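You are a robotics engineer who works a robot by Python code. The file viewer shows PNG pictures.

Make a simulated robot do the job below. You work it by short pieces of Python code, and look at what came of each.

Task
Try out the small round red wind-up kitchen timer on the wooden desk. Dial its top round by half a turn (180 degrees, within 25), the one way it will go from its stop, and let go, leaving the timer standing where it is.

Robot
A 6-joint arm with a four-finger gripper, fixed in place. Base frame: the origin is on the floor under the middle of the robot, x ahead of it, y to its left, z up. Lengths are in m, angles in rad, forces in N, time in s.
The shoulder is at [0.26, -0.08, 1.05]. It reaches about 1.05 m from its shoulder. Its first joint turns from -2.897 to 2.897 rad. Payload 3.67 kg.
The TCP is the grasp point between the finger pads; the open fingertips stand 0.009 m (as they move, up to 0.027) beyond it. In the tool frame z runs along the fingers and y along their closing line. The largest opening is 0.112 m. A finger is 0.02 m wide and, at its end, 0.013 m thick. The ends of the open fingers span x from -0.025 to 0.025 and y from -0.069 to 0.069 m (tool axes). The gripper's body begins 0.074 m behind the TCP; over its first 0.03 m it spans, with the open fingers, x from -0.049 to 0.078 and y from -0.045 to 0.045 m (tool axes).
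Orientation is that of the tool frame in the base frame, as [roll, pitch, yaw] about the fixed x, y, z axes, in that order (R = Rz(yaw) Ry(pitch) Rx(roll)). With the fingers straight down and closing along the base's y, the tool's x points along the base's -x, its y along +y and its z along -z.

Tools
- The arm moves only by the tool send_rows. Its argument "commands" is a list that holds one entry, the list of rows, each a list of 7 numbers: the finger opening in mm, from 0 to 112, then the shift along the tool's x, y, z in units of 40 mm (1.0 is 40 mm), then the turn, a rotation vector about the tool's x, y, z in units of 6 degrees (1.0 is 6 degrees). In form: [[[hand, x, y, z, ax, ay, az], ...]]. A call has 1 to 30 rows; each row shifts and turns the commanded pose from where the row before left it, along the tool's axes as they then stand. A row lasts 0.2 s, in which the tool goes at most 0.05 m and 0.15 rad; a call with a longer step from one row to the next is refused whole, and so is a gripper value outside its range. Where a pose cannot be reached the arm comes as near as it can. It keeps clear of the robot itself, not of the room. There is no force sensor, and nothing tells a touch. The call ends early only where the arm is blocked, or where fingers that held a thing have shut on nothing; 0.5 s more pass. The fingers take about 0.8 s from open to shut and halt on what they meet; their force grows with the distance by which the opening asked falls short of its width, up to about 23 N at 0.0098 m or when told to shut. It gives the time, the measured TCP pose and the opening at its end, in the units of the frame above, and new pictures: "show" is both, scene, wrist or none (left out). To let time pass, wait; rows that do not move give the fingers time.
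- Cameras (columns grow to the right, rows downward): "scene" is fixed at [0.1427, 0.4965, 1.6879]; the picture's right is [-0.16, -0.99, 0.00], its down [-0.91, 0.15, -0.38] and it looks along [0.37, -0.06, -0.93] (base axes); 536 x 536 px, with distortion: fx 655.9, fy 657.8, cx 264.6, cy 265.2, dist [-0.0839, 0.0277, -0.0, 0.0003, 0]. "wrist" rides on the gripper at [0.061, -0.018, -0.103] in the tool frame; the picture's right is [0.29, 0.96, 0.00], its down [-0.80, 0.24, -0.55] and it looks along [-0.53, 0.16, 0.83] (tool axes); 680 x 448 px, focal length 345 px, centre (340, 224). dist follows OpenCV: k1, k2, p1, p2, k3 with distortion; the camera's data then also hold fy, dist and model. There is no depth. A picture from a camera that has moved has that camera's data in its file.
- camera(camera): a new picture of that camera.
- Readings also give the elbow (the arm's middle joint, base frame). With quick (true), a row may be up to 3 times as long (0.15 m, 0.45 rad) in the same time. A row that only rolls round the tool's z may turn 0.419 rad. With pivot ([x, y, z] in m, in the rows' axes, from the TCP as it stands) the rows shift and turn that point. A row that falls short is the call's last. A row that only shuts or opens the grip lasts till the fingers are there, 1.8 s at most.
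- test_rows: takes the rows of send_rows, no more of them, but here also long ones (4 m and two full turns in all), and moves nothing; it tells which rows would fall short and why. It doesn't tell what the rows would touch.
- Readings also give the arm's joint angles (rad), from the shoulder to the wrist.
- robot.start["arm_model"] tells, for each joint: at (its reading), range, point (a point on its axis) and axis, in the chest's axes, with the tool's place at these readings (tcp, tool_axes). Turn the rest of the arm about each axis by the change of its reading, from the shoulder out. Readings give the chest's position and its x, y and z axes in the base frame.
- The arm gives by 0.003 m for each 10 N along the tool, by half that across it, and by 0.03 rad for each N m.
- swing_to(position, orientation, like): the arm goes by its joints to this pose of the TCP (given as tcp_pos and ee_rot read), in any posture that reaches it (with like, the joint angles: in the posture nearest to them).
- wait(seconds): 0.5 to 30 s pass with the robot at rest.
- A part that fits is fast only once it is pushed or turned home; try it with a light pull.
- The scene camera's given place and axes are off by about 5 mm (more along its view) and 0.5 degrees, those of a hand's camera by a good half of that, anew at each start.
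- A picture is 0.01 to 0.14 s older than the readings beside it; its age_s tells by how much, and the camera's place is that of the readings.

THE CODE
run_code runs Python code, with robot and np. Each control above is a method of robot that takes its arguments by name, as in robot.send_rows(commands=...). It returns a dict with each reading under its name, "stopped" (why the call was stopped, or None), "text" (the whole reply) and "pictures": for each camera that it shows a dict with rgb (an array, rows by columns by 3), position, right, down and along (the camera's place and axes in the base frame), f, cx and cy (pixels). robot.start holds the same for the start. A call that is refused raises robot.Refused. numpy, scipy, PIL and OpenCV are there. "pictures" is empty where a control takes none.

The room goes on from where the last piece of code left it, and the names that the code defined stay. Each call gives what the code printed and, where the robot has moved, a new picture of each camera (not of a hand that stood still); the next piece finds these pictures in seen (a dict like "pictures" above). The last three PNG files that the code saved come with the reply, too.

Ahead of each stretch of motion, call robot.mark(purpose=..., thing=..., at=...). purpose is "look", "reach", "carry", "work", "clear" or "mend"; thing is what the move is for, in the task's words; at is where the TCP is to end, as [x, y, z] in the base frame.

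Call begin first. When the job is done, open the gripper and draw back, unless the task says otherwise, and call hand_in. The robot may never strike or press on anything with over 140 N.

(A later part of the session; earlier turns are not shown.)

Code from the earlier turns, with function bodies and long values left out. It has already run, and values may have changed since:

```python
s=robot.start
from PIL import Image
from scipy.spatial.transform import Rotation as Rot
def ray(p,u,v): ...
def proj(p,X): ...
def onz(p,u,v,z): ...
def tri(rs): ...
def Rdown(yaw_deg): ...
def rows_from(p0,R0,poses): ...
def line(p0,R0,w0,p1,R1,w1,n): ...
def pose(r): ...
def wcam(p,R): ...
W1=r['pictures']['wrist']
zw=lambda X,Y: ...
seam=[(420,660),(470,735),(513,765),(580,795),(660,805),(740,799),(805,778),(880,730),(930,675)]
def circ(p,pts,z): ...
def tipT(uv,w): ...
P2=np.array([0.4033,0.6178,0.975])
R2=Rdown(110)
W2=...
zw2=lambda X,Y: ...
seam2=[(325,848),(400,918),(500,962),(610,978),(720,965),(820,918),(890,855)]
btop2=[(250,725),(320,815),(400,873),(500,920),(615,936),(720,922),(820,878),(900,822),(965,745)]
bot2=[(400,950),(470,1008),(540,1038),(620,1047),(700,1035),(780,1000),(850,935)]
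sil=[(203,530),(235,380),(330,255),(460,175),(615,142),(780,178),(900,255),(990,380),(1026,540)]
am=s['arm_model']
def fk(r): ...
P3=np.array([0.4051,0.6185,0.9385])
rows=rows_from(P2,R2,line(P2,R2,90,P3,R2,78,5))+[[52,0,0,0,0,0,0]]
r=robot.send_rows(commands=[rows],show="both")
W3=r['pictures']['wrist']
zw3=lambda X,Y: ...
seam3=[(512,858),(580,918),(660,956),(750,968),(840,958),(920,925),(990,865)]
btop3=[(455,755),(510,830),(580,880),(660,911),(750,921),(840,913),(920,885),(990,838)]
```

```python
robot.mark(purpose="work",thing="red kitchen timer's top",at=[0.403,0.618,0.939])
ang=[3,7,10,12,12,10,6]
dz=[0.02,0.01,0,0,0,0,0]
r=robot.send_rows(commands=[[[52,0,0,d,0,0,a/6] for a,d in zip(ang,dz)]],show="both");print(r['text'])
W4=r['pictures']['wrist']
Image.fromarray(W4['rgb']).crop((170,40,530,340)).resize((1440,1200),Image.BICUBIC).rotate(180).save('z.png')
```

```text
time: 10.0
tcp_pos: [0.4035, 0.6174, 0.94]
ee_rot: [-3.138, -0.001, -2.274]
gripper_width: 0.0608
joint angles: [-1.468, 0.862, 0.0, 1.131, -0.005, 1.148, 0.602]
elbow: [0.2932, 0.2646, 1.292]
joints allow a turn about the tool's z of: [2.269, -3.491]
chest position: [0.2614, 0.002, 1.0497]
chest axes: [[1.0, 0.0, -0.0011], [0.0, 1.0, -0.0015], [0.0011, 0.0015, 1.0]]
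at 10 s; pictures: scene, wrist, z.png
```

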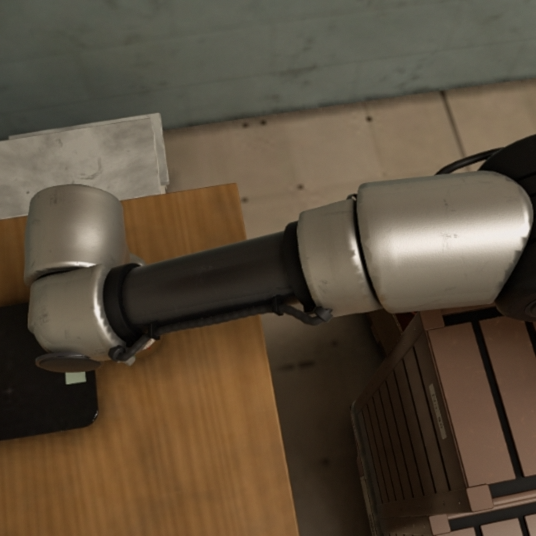

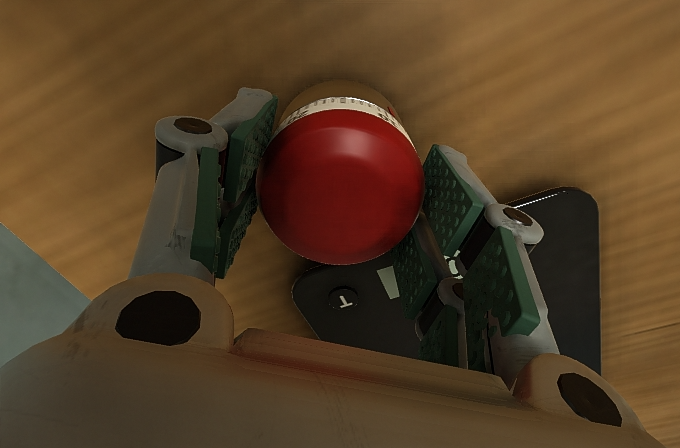

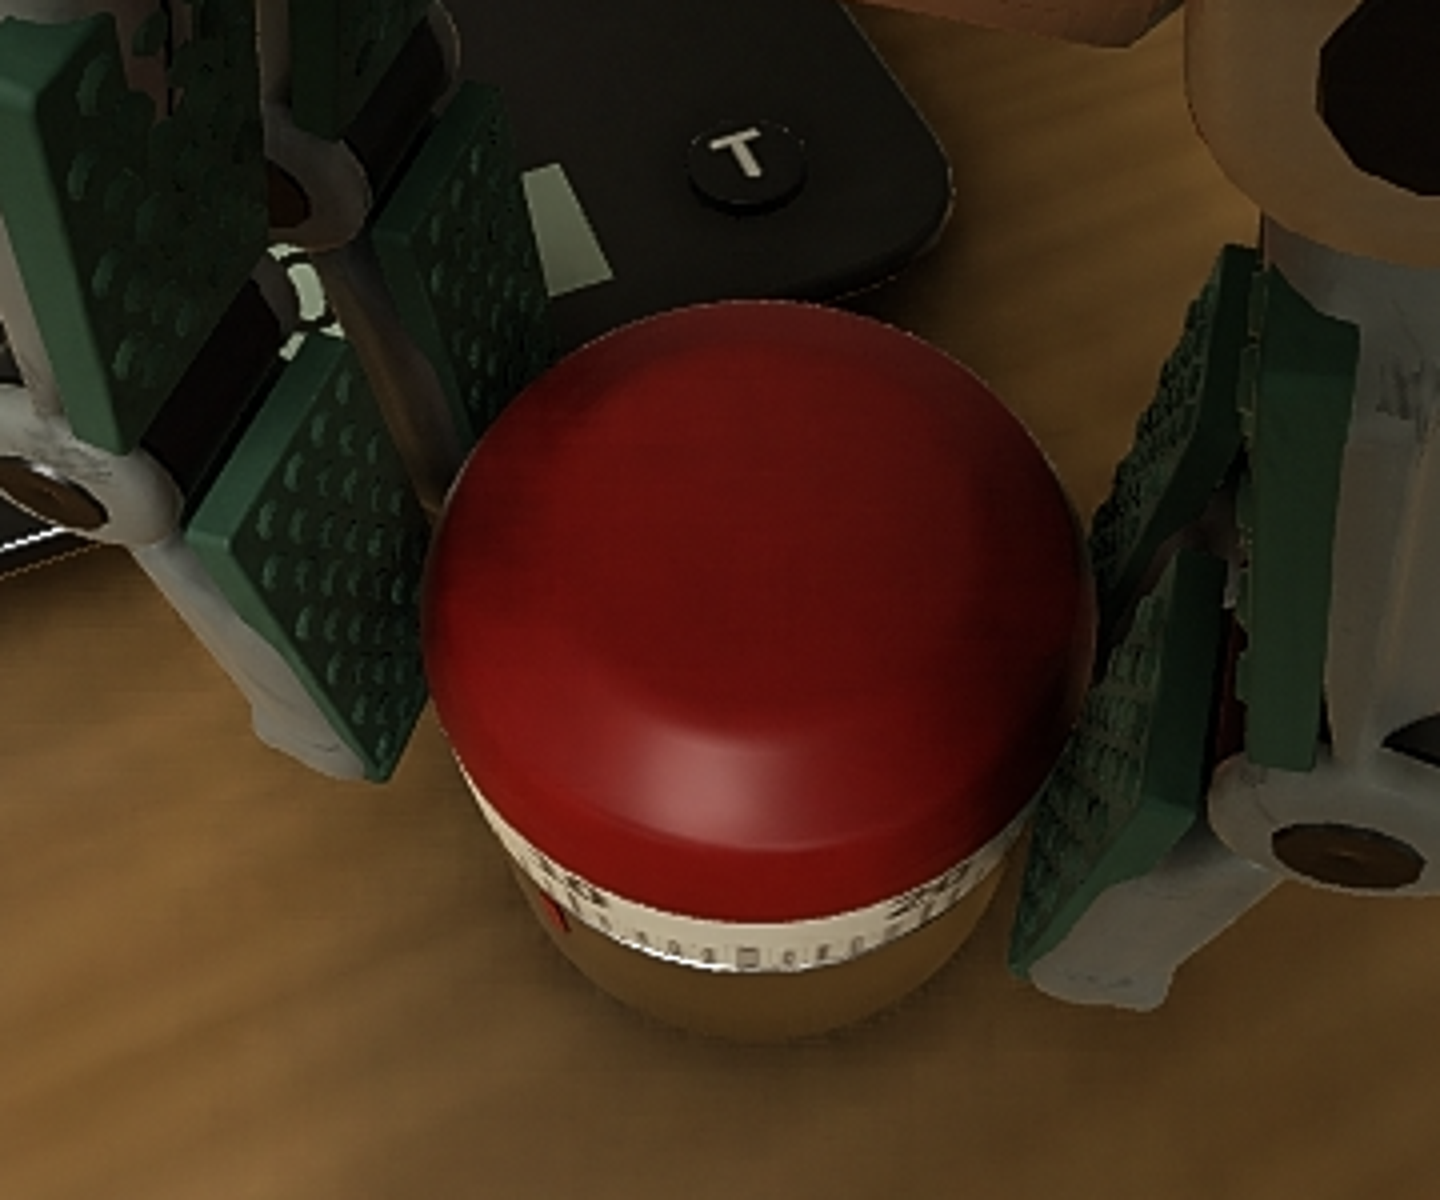

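```python
def az(p,uv,z,c):
    q=onz(p,*uv,z)[:2]-c[:2];return round(np.degrees(np.arctan2(q[1],q[0]))%360,1),round(np.linalg.norm(q),4)
c1=circ(W1,[zw(*q) for q in seam],0.909)[0]
print(c1,'ptr',az(W1,zw(514,770),0.908,c1),'0',az(W1,zw(513,760),0.909,c1),'5',az(W1,zw(656,803),0.909,c1),'10',az(W1,zw(803,777),0.909,c1))
c3=circ(W3,[zw3(*q) for q in seam3],0.909)[0]
print(c3,'15',az(W3,zw3(749,966),0.909,c3))
seam4=[(512,860),(580,921),(660,960),(750,972),(840,962),(920,928),(990,868)]
c4=circ(W4,[zw3(*q) for q in seam4],0.909)[0]
print(c4,'15',az(W4,zw3(749,970),0.909,c4),'10',az(W4,zw3(576,917),0.909,c4),'ptr',az(W4,zw3(551,903),0.908,c4))
Image.fromarray(W4['rgb']).crop((330,80,420,140)).resize((1350,900),Image.BICUBIC).rotate(180).save('z.png')
```

```text
[0.404  0.6189 0.0321] ptr (np.float64(215.6), np.float64(0.0322)) 0 (np.float64(214.8), np.float64(0.0316)) 5 (np.float64(245.3), np.float64(0.0317)) 10 (np.float64(274.8), np.float64(0.0318))
[0.4021 0.6176 0.0318] 15 (np.float64(305.9), np.float64(0.0315))
[0.4023 0.6183 0.0318] 15 (np.float64(245.6), np.float64(0.0315)) 10 (np.float64(213.8), np.float64(0.0317)) ptr (np.float64(208.2), np.float64(0.0319))
at 10 s; pictures: z.png
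```

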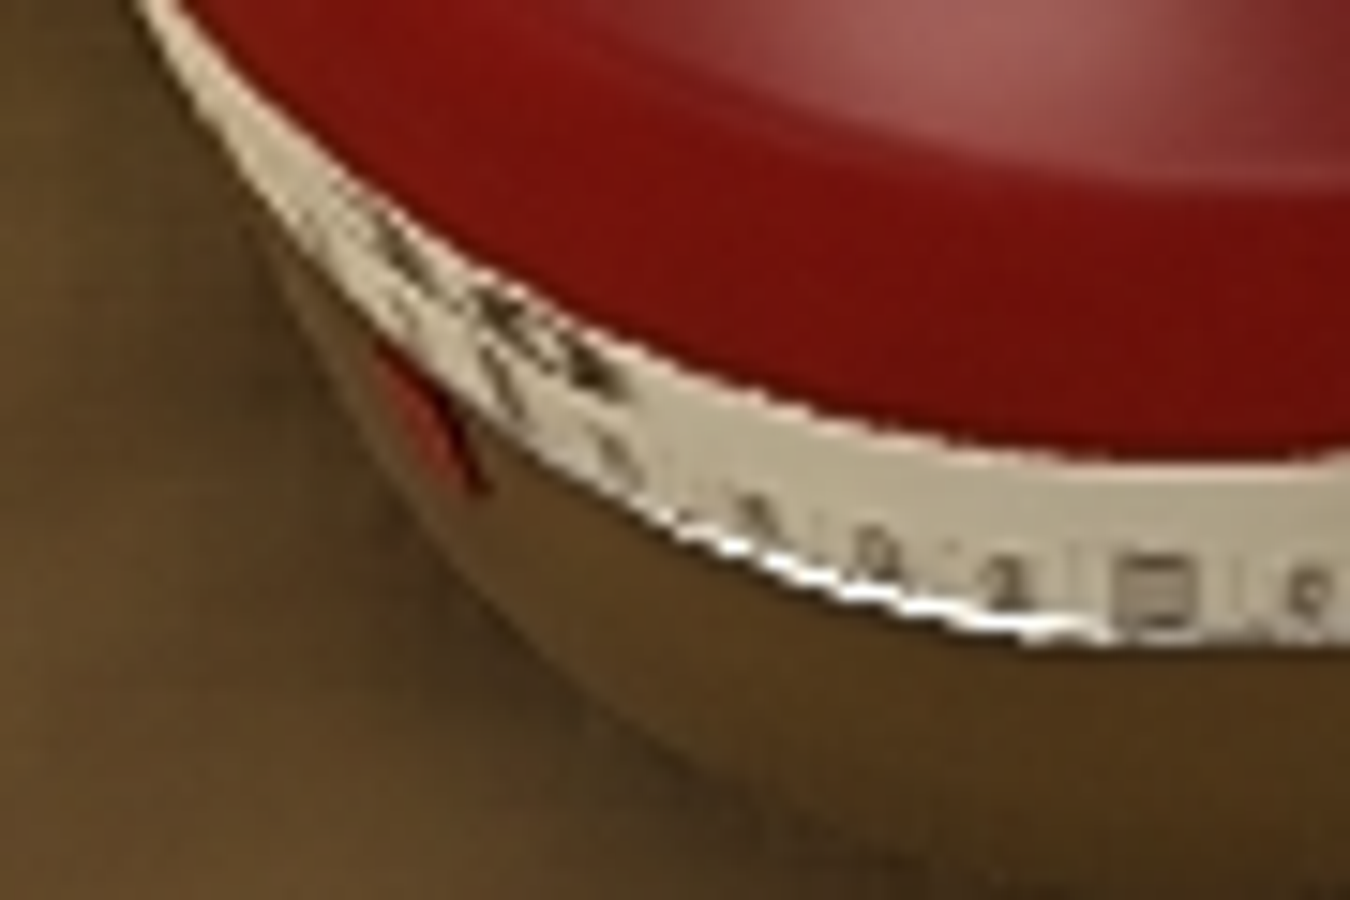

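```python
robot.mark(purpose="work",thing="red kitchen timer's top",at=[0.403,0.618,0.939])
ang=[0,2,6,10,12,12,12,10,6]
dz=[0.04,0.005,0,0,0,0,0,0,0]
r=robot.send_rows(commands=[[[52,0,0,d,0,0,a/6] for a,d in zip(ang,dz)]],show="both");print(r['text'])
W5=r['pictures']['wrist']
Image.fromarray(W5['rgb']).crop((170,40,530,340)).resize((1440,1200),Image.BICUBIC).rotate(180).save('z.png')
```

```text
time: 12.2
tcp_pos: [0.4034, 0.6173, 0.9398]
ee_rot: [3.141, -0.004, 2.79]
gripper_width: 0.0608
joint angles: [-1.466, 0.862, 0.0, 1.133, 0.003, 1.145, 1.817]
elbow: [0.2965, 0.2666, 1.2951]
joints allow a turn about the tool's z of: [1.047, -4.712]
chest position: [0.2613, 0.0018, 1.0497]
chest axes: [[1.0, 0.0, -0.001], [0.0, 1.0, -0.0013], [0.001, 0.0013, 1.0]]
at 12 s; pictures: scene, wrist, z.png
```

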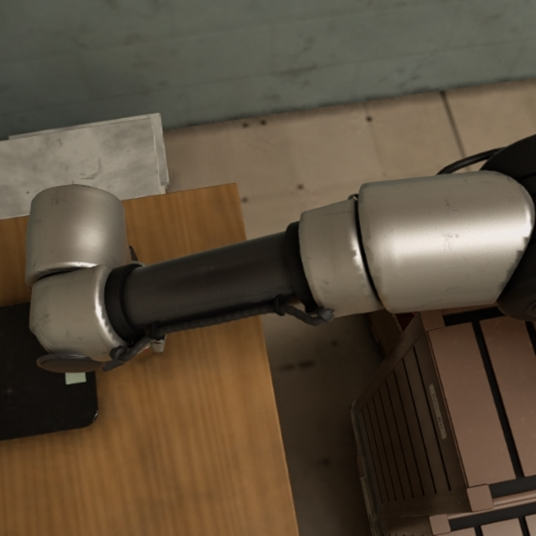

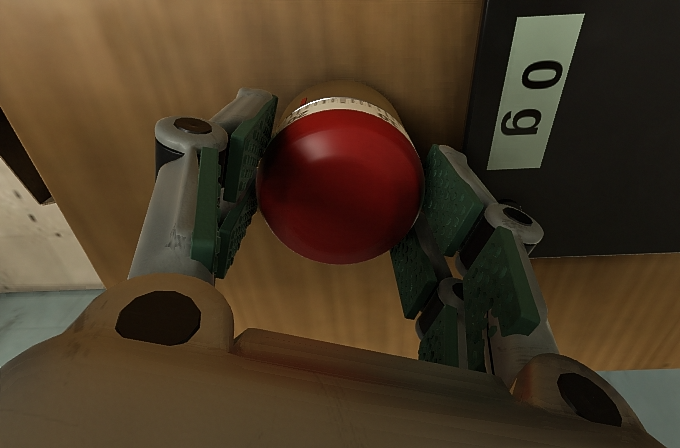

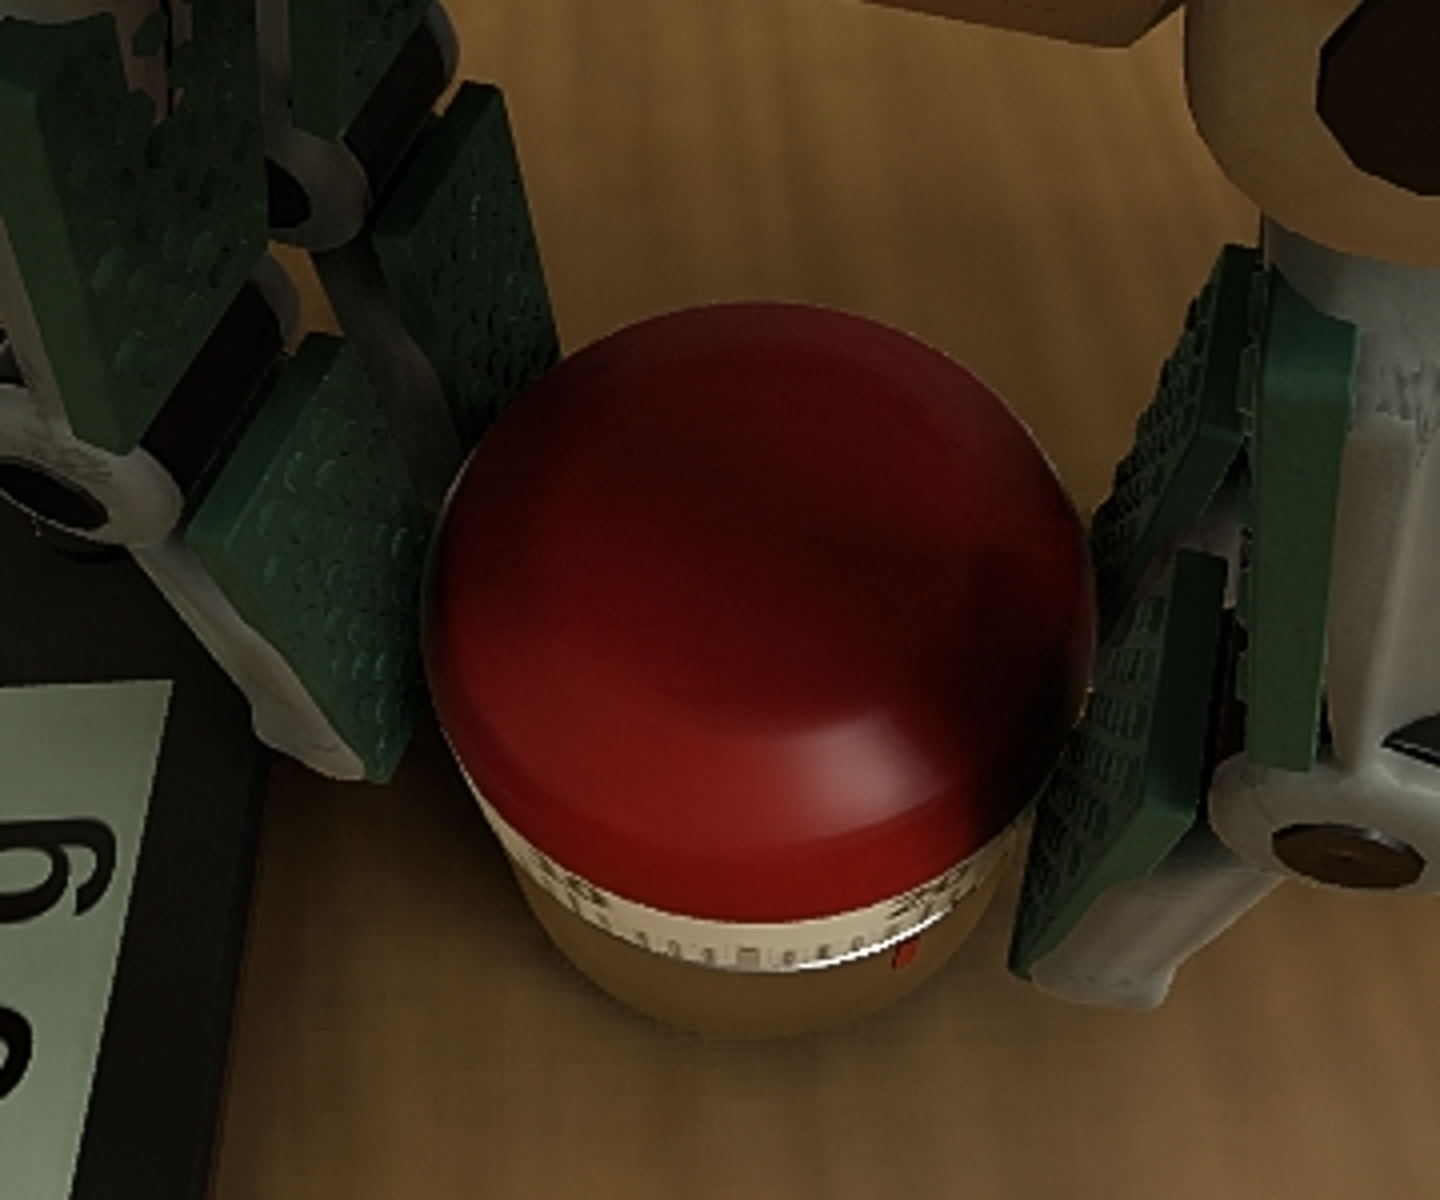

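```python
seam5=[(512,860),(580,921),(660,959),(750,971),(840,961),(920,928),(990,868)]
c5=circ(W5,[zw3(*q) for q in seam5],0.909)[0]
print(c5,'15',az(W5,zw3(749,970),0.909,c5),'20',az(W5,zw3(924,924),0.909,c5),'ptr',az(W5,zw3(909,940),0.908,c5))
# place of the scale display corner as a fixed reference
print(onz(W3,*zw3(1113,359),0.8966),onz(W4,*zw3(613,277),0.8966),onz(W5,*zw3(173,680),0.8966))
print(robot.test_rows(commands=[[[52,0,0,0.06,0,0,0],[52,0,0,0,0,0,64/6]]])['text'])
```

```text
[0.4033 0.6198 0.0318] 15 (np.float64(175.7), np.float64(0.0317)) 20 (np.float64(207.1), np.float64(0.0318)) ptr (np.float64(203.8), np.float64(0.0322))
[0.4102449  0.68620322 0.8966    ] [0.40986009 0.68613971 0.8966    ] [0.4108114  0.68645287 0.8966    ]
every row is in reach
at 12 s; pictures: scene, wrist
```

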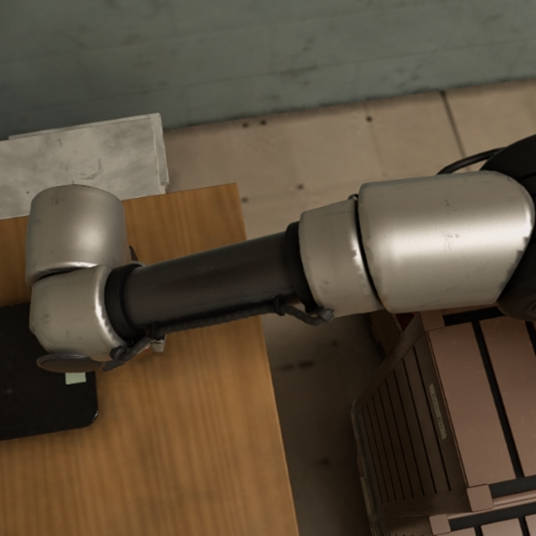

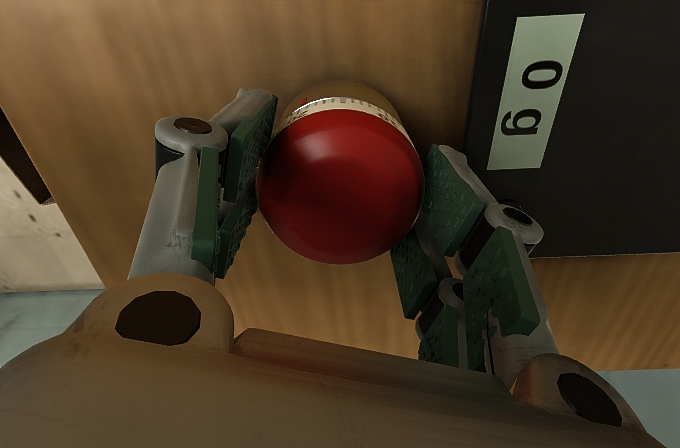

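```python
robot.mark(purpose="work",thing="red kitchen timer's top",at=[0.403,0.618,0.939])
ang=[0,2,6,10,12,12,10,7,4]
dz=[0.055,0.005,0,0,0,0,0,0,0]
r=robot.send_rows(commands=[[[52,0,0,d,0,0,a/6] for a,d in zip(ang,dz)]],show="both");print(r['text'])
W6=r['pictures']['wrist'];S6=r['pictures']['scene']
Image.fromarray(W6['rgb']).crop((170,40,530,340)).resize((1440,1200),Image.BICUBIC).rotate(180).save('z.png')
```

```text
time: 14.3
tcp_pos: [0.4027, 0.6183, 0.939]
ee_rot: [-3.14, -0.003, 1.69]
gripper_width: 0.0608
joint angles: [-1.466, 0.862, 0.0, 1.133, 0.002, 1.143, 2.916]
elbow: [0.295, 0.2641, 1.2947]
joints allow a turn about the tool's z of: [0.0, -5.934]
chest position: [0.2612, 0.0017, 1.0497]
chest axes: [[1.0, 0.0, -0.0009], [0.0, 1.0, -0.0012], [0.0009, 0.0012, 1.0]]
at 14 s; pictures: scene, wrist, z.png
```

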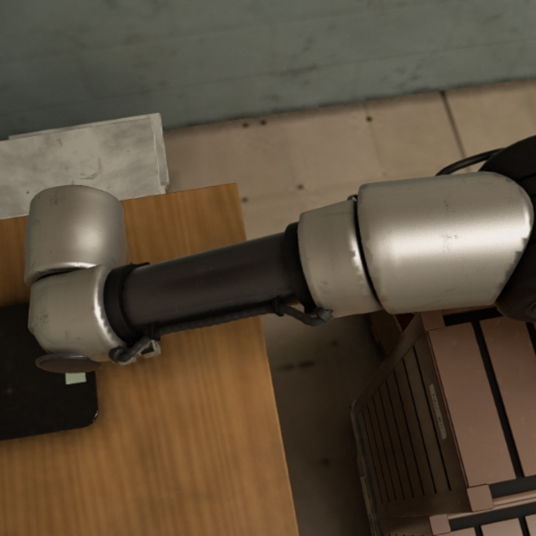

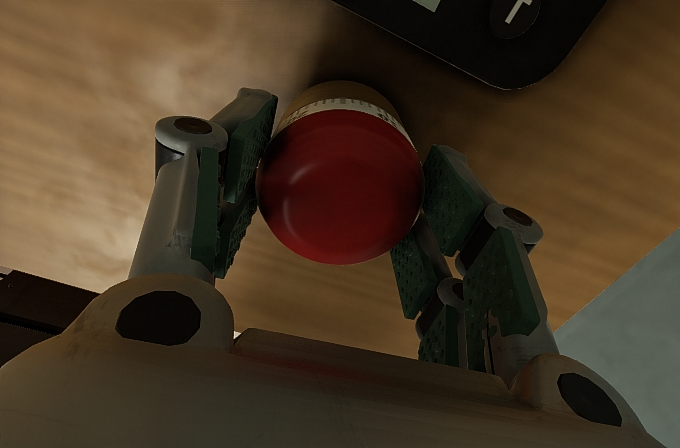

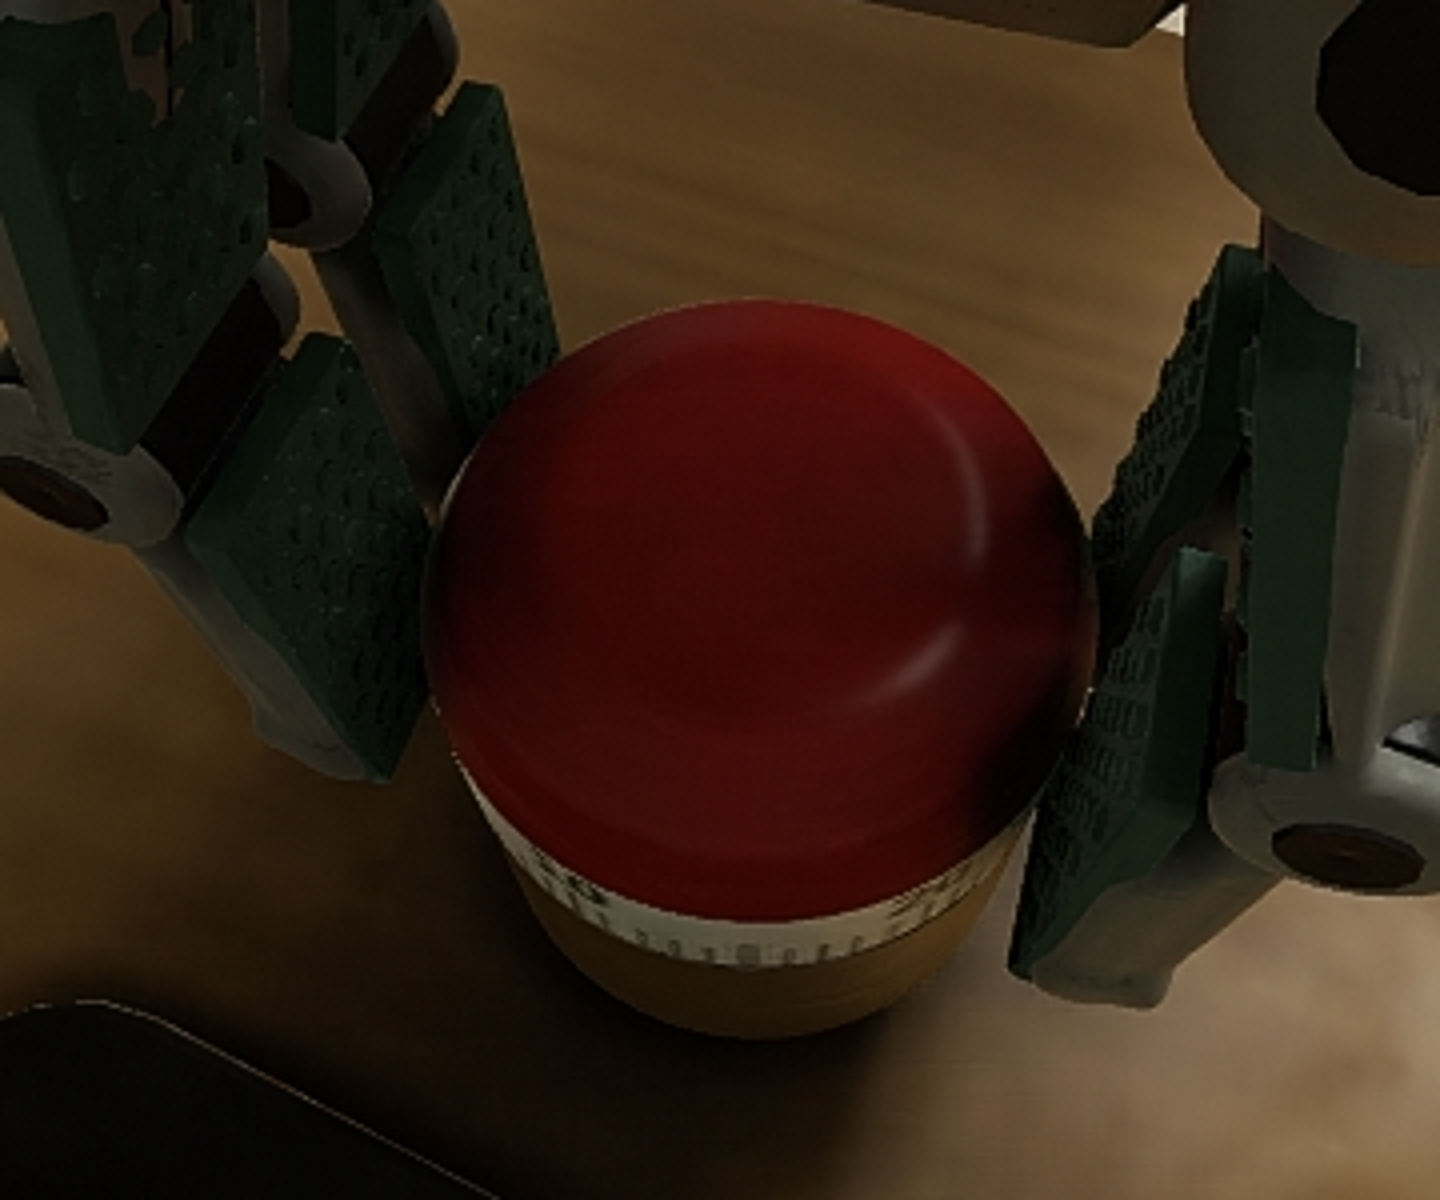

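```python
Pc=P3-[0,0,0.0054];Rc=Rdown(110-193)
Pe=np.array([0.352,0.545,1.03]);Re=Rdown(25)
print(proj(wcam(Pe,Re),[[0.403,0.619,0.909]]))
Pa=P3-[0,0,0.0004]
poses=[(52,Pa,Rc),(92,Pa,Rc)]
sm=lambda t:(lambda u:u*u*(3-2*u))(np.clip(t,0,1))
n=15
for i in range(1,n+1):
    a=sm(i/8);b=sm((i-4)/(n-4))
    p=np.array([*(Pa[:2]+(Pe[:2]-Pa[:2])*b),Pa[2]+(Pe[2]-Pa[2])*a])
    poses.append((92+20*b,p,Rc))
# spread the wrist's unwinding within the row limit
n=20;poses=poses[:2]
wts=np.array([0,0,0,0.4,0.8]+[1]*11+[0.9,0.7,0.45,0.2]);cum=np.cumsum(wts)/wts.sum()
for i in range(1,n+1):
    a=sm(i/8);b=sm((i-4)/(n-4))
    p=np.array([*(Pa[:2]+(Pe[:2]-Pa[:2])*b),Pa[2]+(Pe[2]-Pa[2])*a])
    poses.append((92+20*b,p,Rdown(-83+108*cum[i-1])))
rows=rows_from(Pc,Rc,poses);rows[1]=[92,0,0,0,0,0,0]
print(np.abs(np.array(rows)[:,1:]).max(0))
robot.mark(purpose="clear",thing="red kitchen timer",at=list(map(float,Pe)))
r=robot.send_rows(commands=[rows],show="both");print(r['text'])
W7=r['pictures']['wrist']
u,v=proj(W7,[[0.403,0.619,0.915]])[0].astype(int)
print(u,v)
Image.fromarray(W7['rgb']).crop((u-75,v-75,u+75,v+75)).resize((1200,1200),Image.BICUBIC).rotate(180).save('z.png')
```

```text
[[367.83849893 226.14442247]]
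[0.10218395 0.20998508 0.42180664 0.         0.         1.24567474]
time: 19.7
tcp_pos: [0.3487, 0.5446, 1.0315]
ee_rot: [-3.142, 0.0, -2.707]
gripper_width: 0.1102
joint angles: [-1.539, 0.574, 0.0, 1.41, -0.002, 1.154, 1.105]
elbow: [0.2666, 0.1844, 1.3831]
joints allow a turn about the tool's z of: [1.92, -4.014]
chest position: [0.2614, 0.0018, 1.0497]
chest axes: [[1.0, 0.0, -0.0011], [0.0, 1.0, -0.0013], [0.0011, 0.0013, 1.0]]
366 230
at 20 s; pictures: scene, wrist, z.png
```

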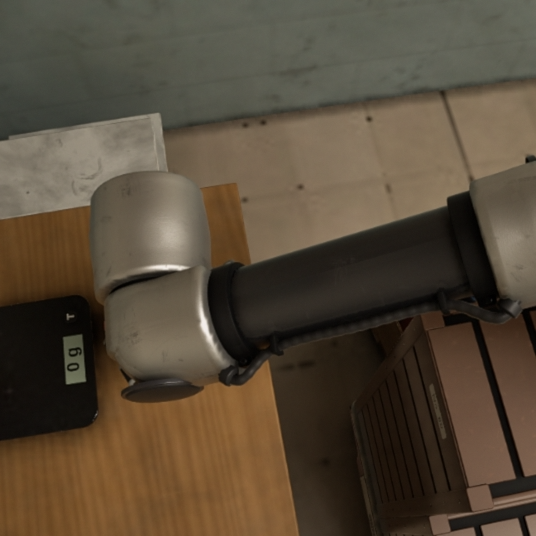

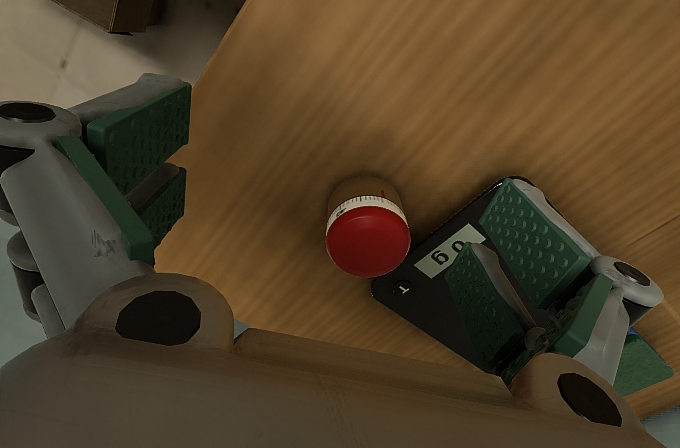

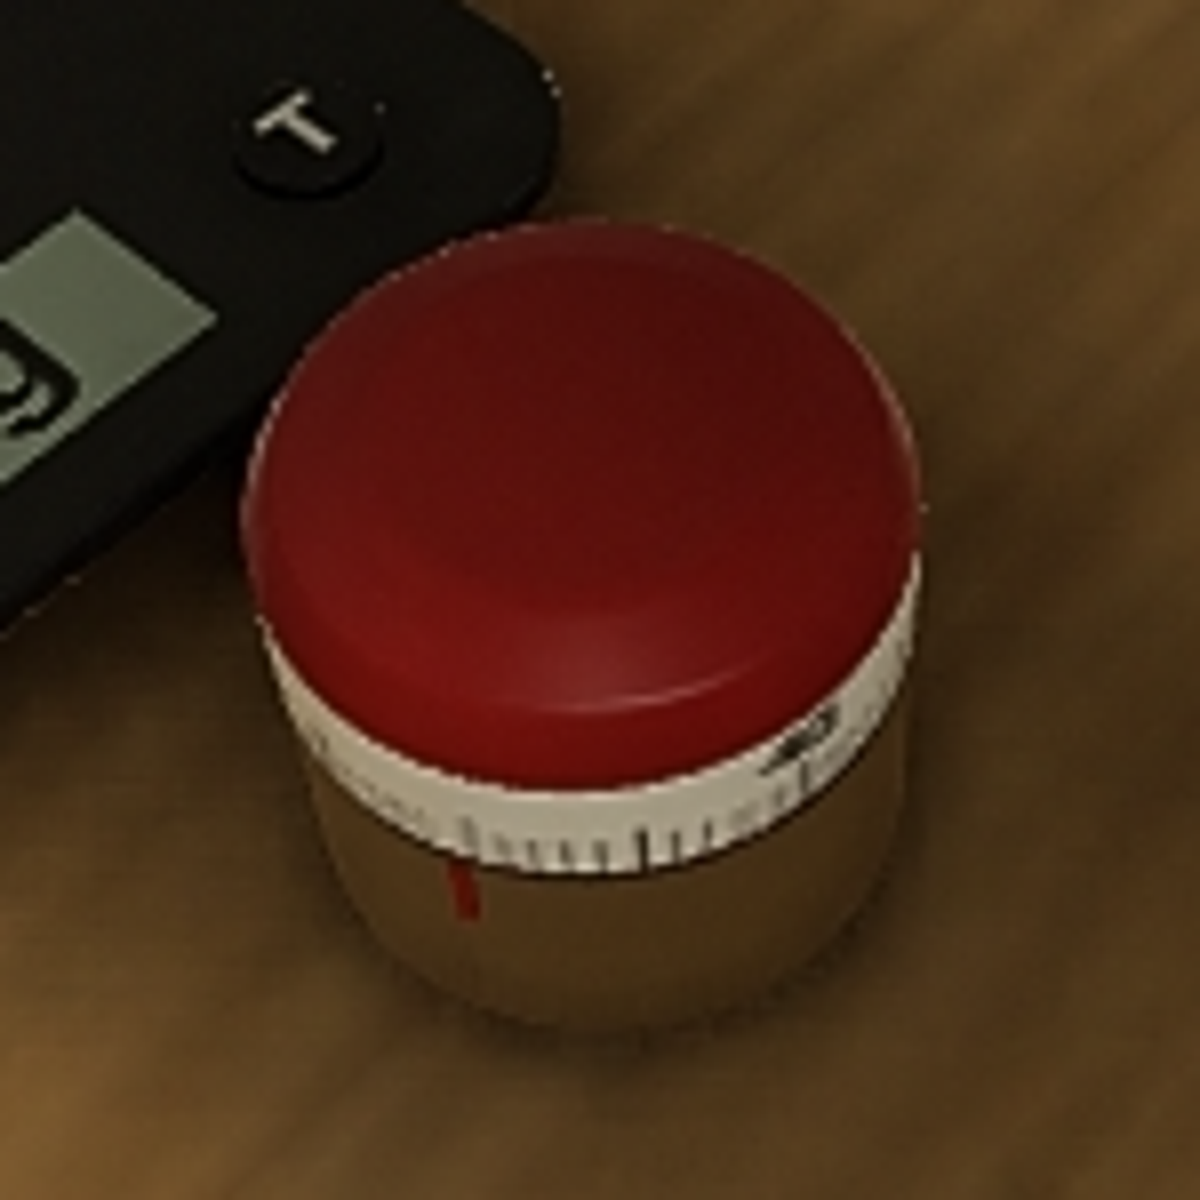

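```python
zw7=lambda X,Y:(u+75-X/8,v+75-Y/8)
seam7=[(310,750),(380,818),(465,857),(560,874),(643,870),(720,848),(803,800),(870,735),(905,670)]
c7=circ(W7,[zw7(*q) for q in seam7],0.909)[0]
ap=az(W7,zw7(460,866),0.908,c7)[0];a40=az(W7,zw7(803,799),0.909,c7)[0]
print(c7,c1,'ptr',ap,'40',a40,'dial deg',240-(a40-ap),'base turned',215.6-ap)
print(onz(W7,*zw7(217,318),0.8966))
```

```text
[0.4062 0.6232 0.0324] [0.404  0.6189 0.0321] ptr 202.0 40 262.8 dial deg 179.2 base turned 13.599999999999994
[0.41043292 0.68748417 0.8966    ]
at 20 s; pictures: none, as the robot has not moved
```

Request:
hand_in()

```text
Handed in.
```

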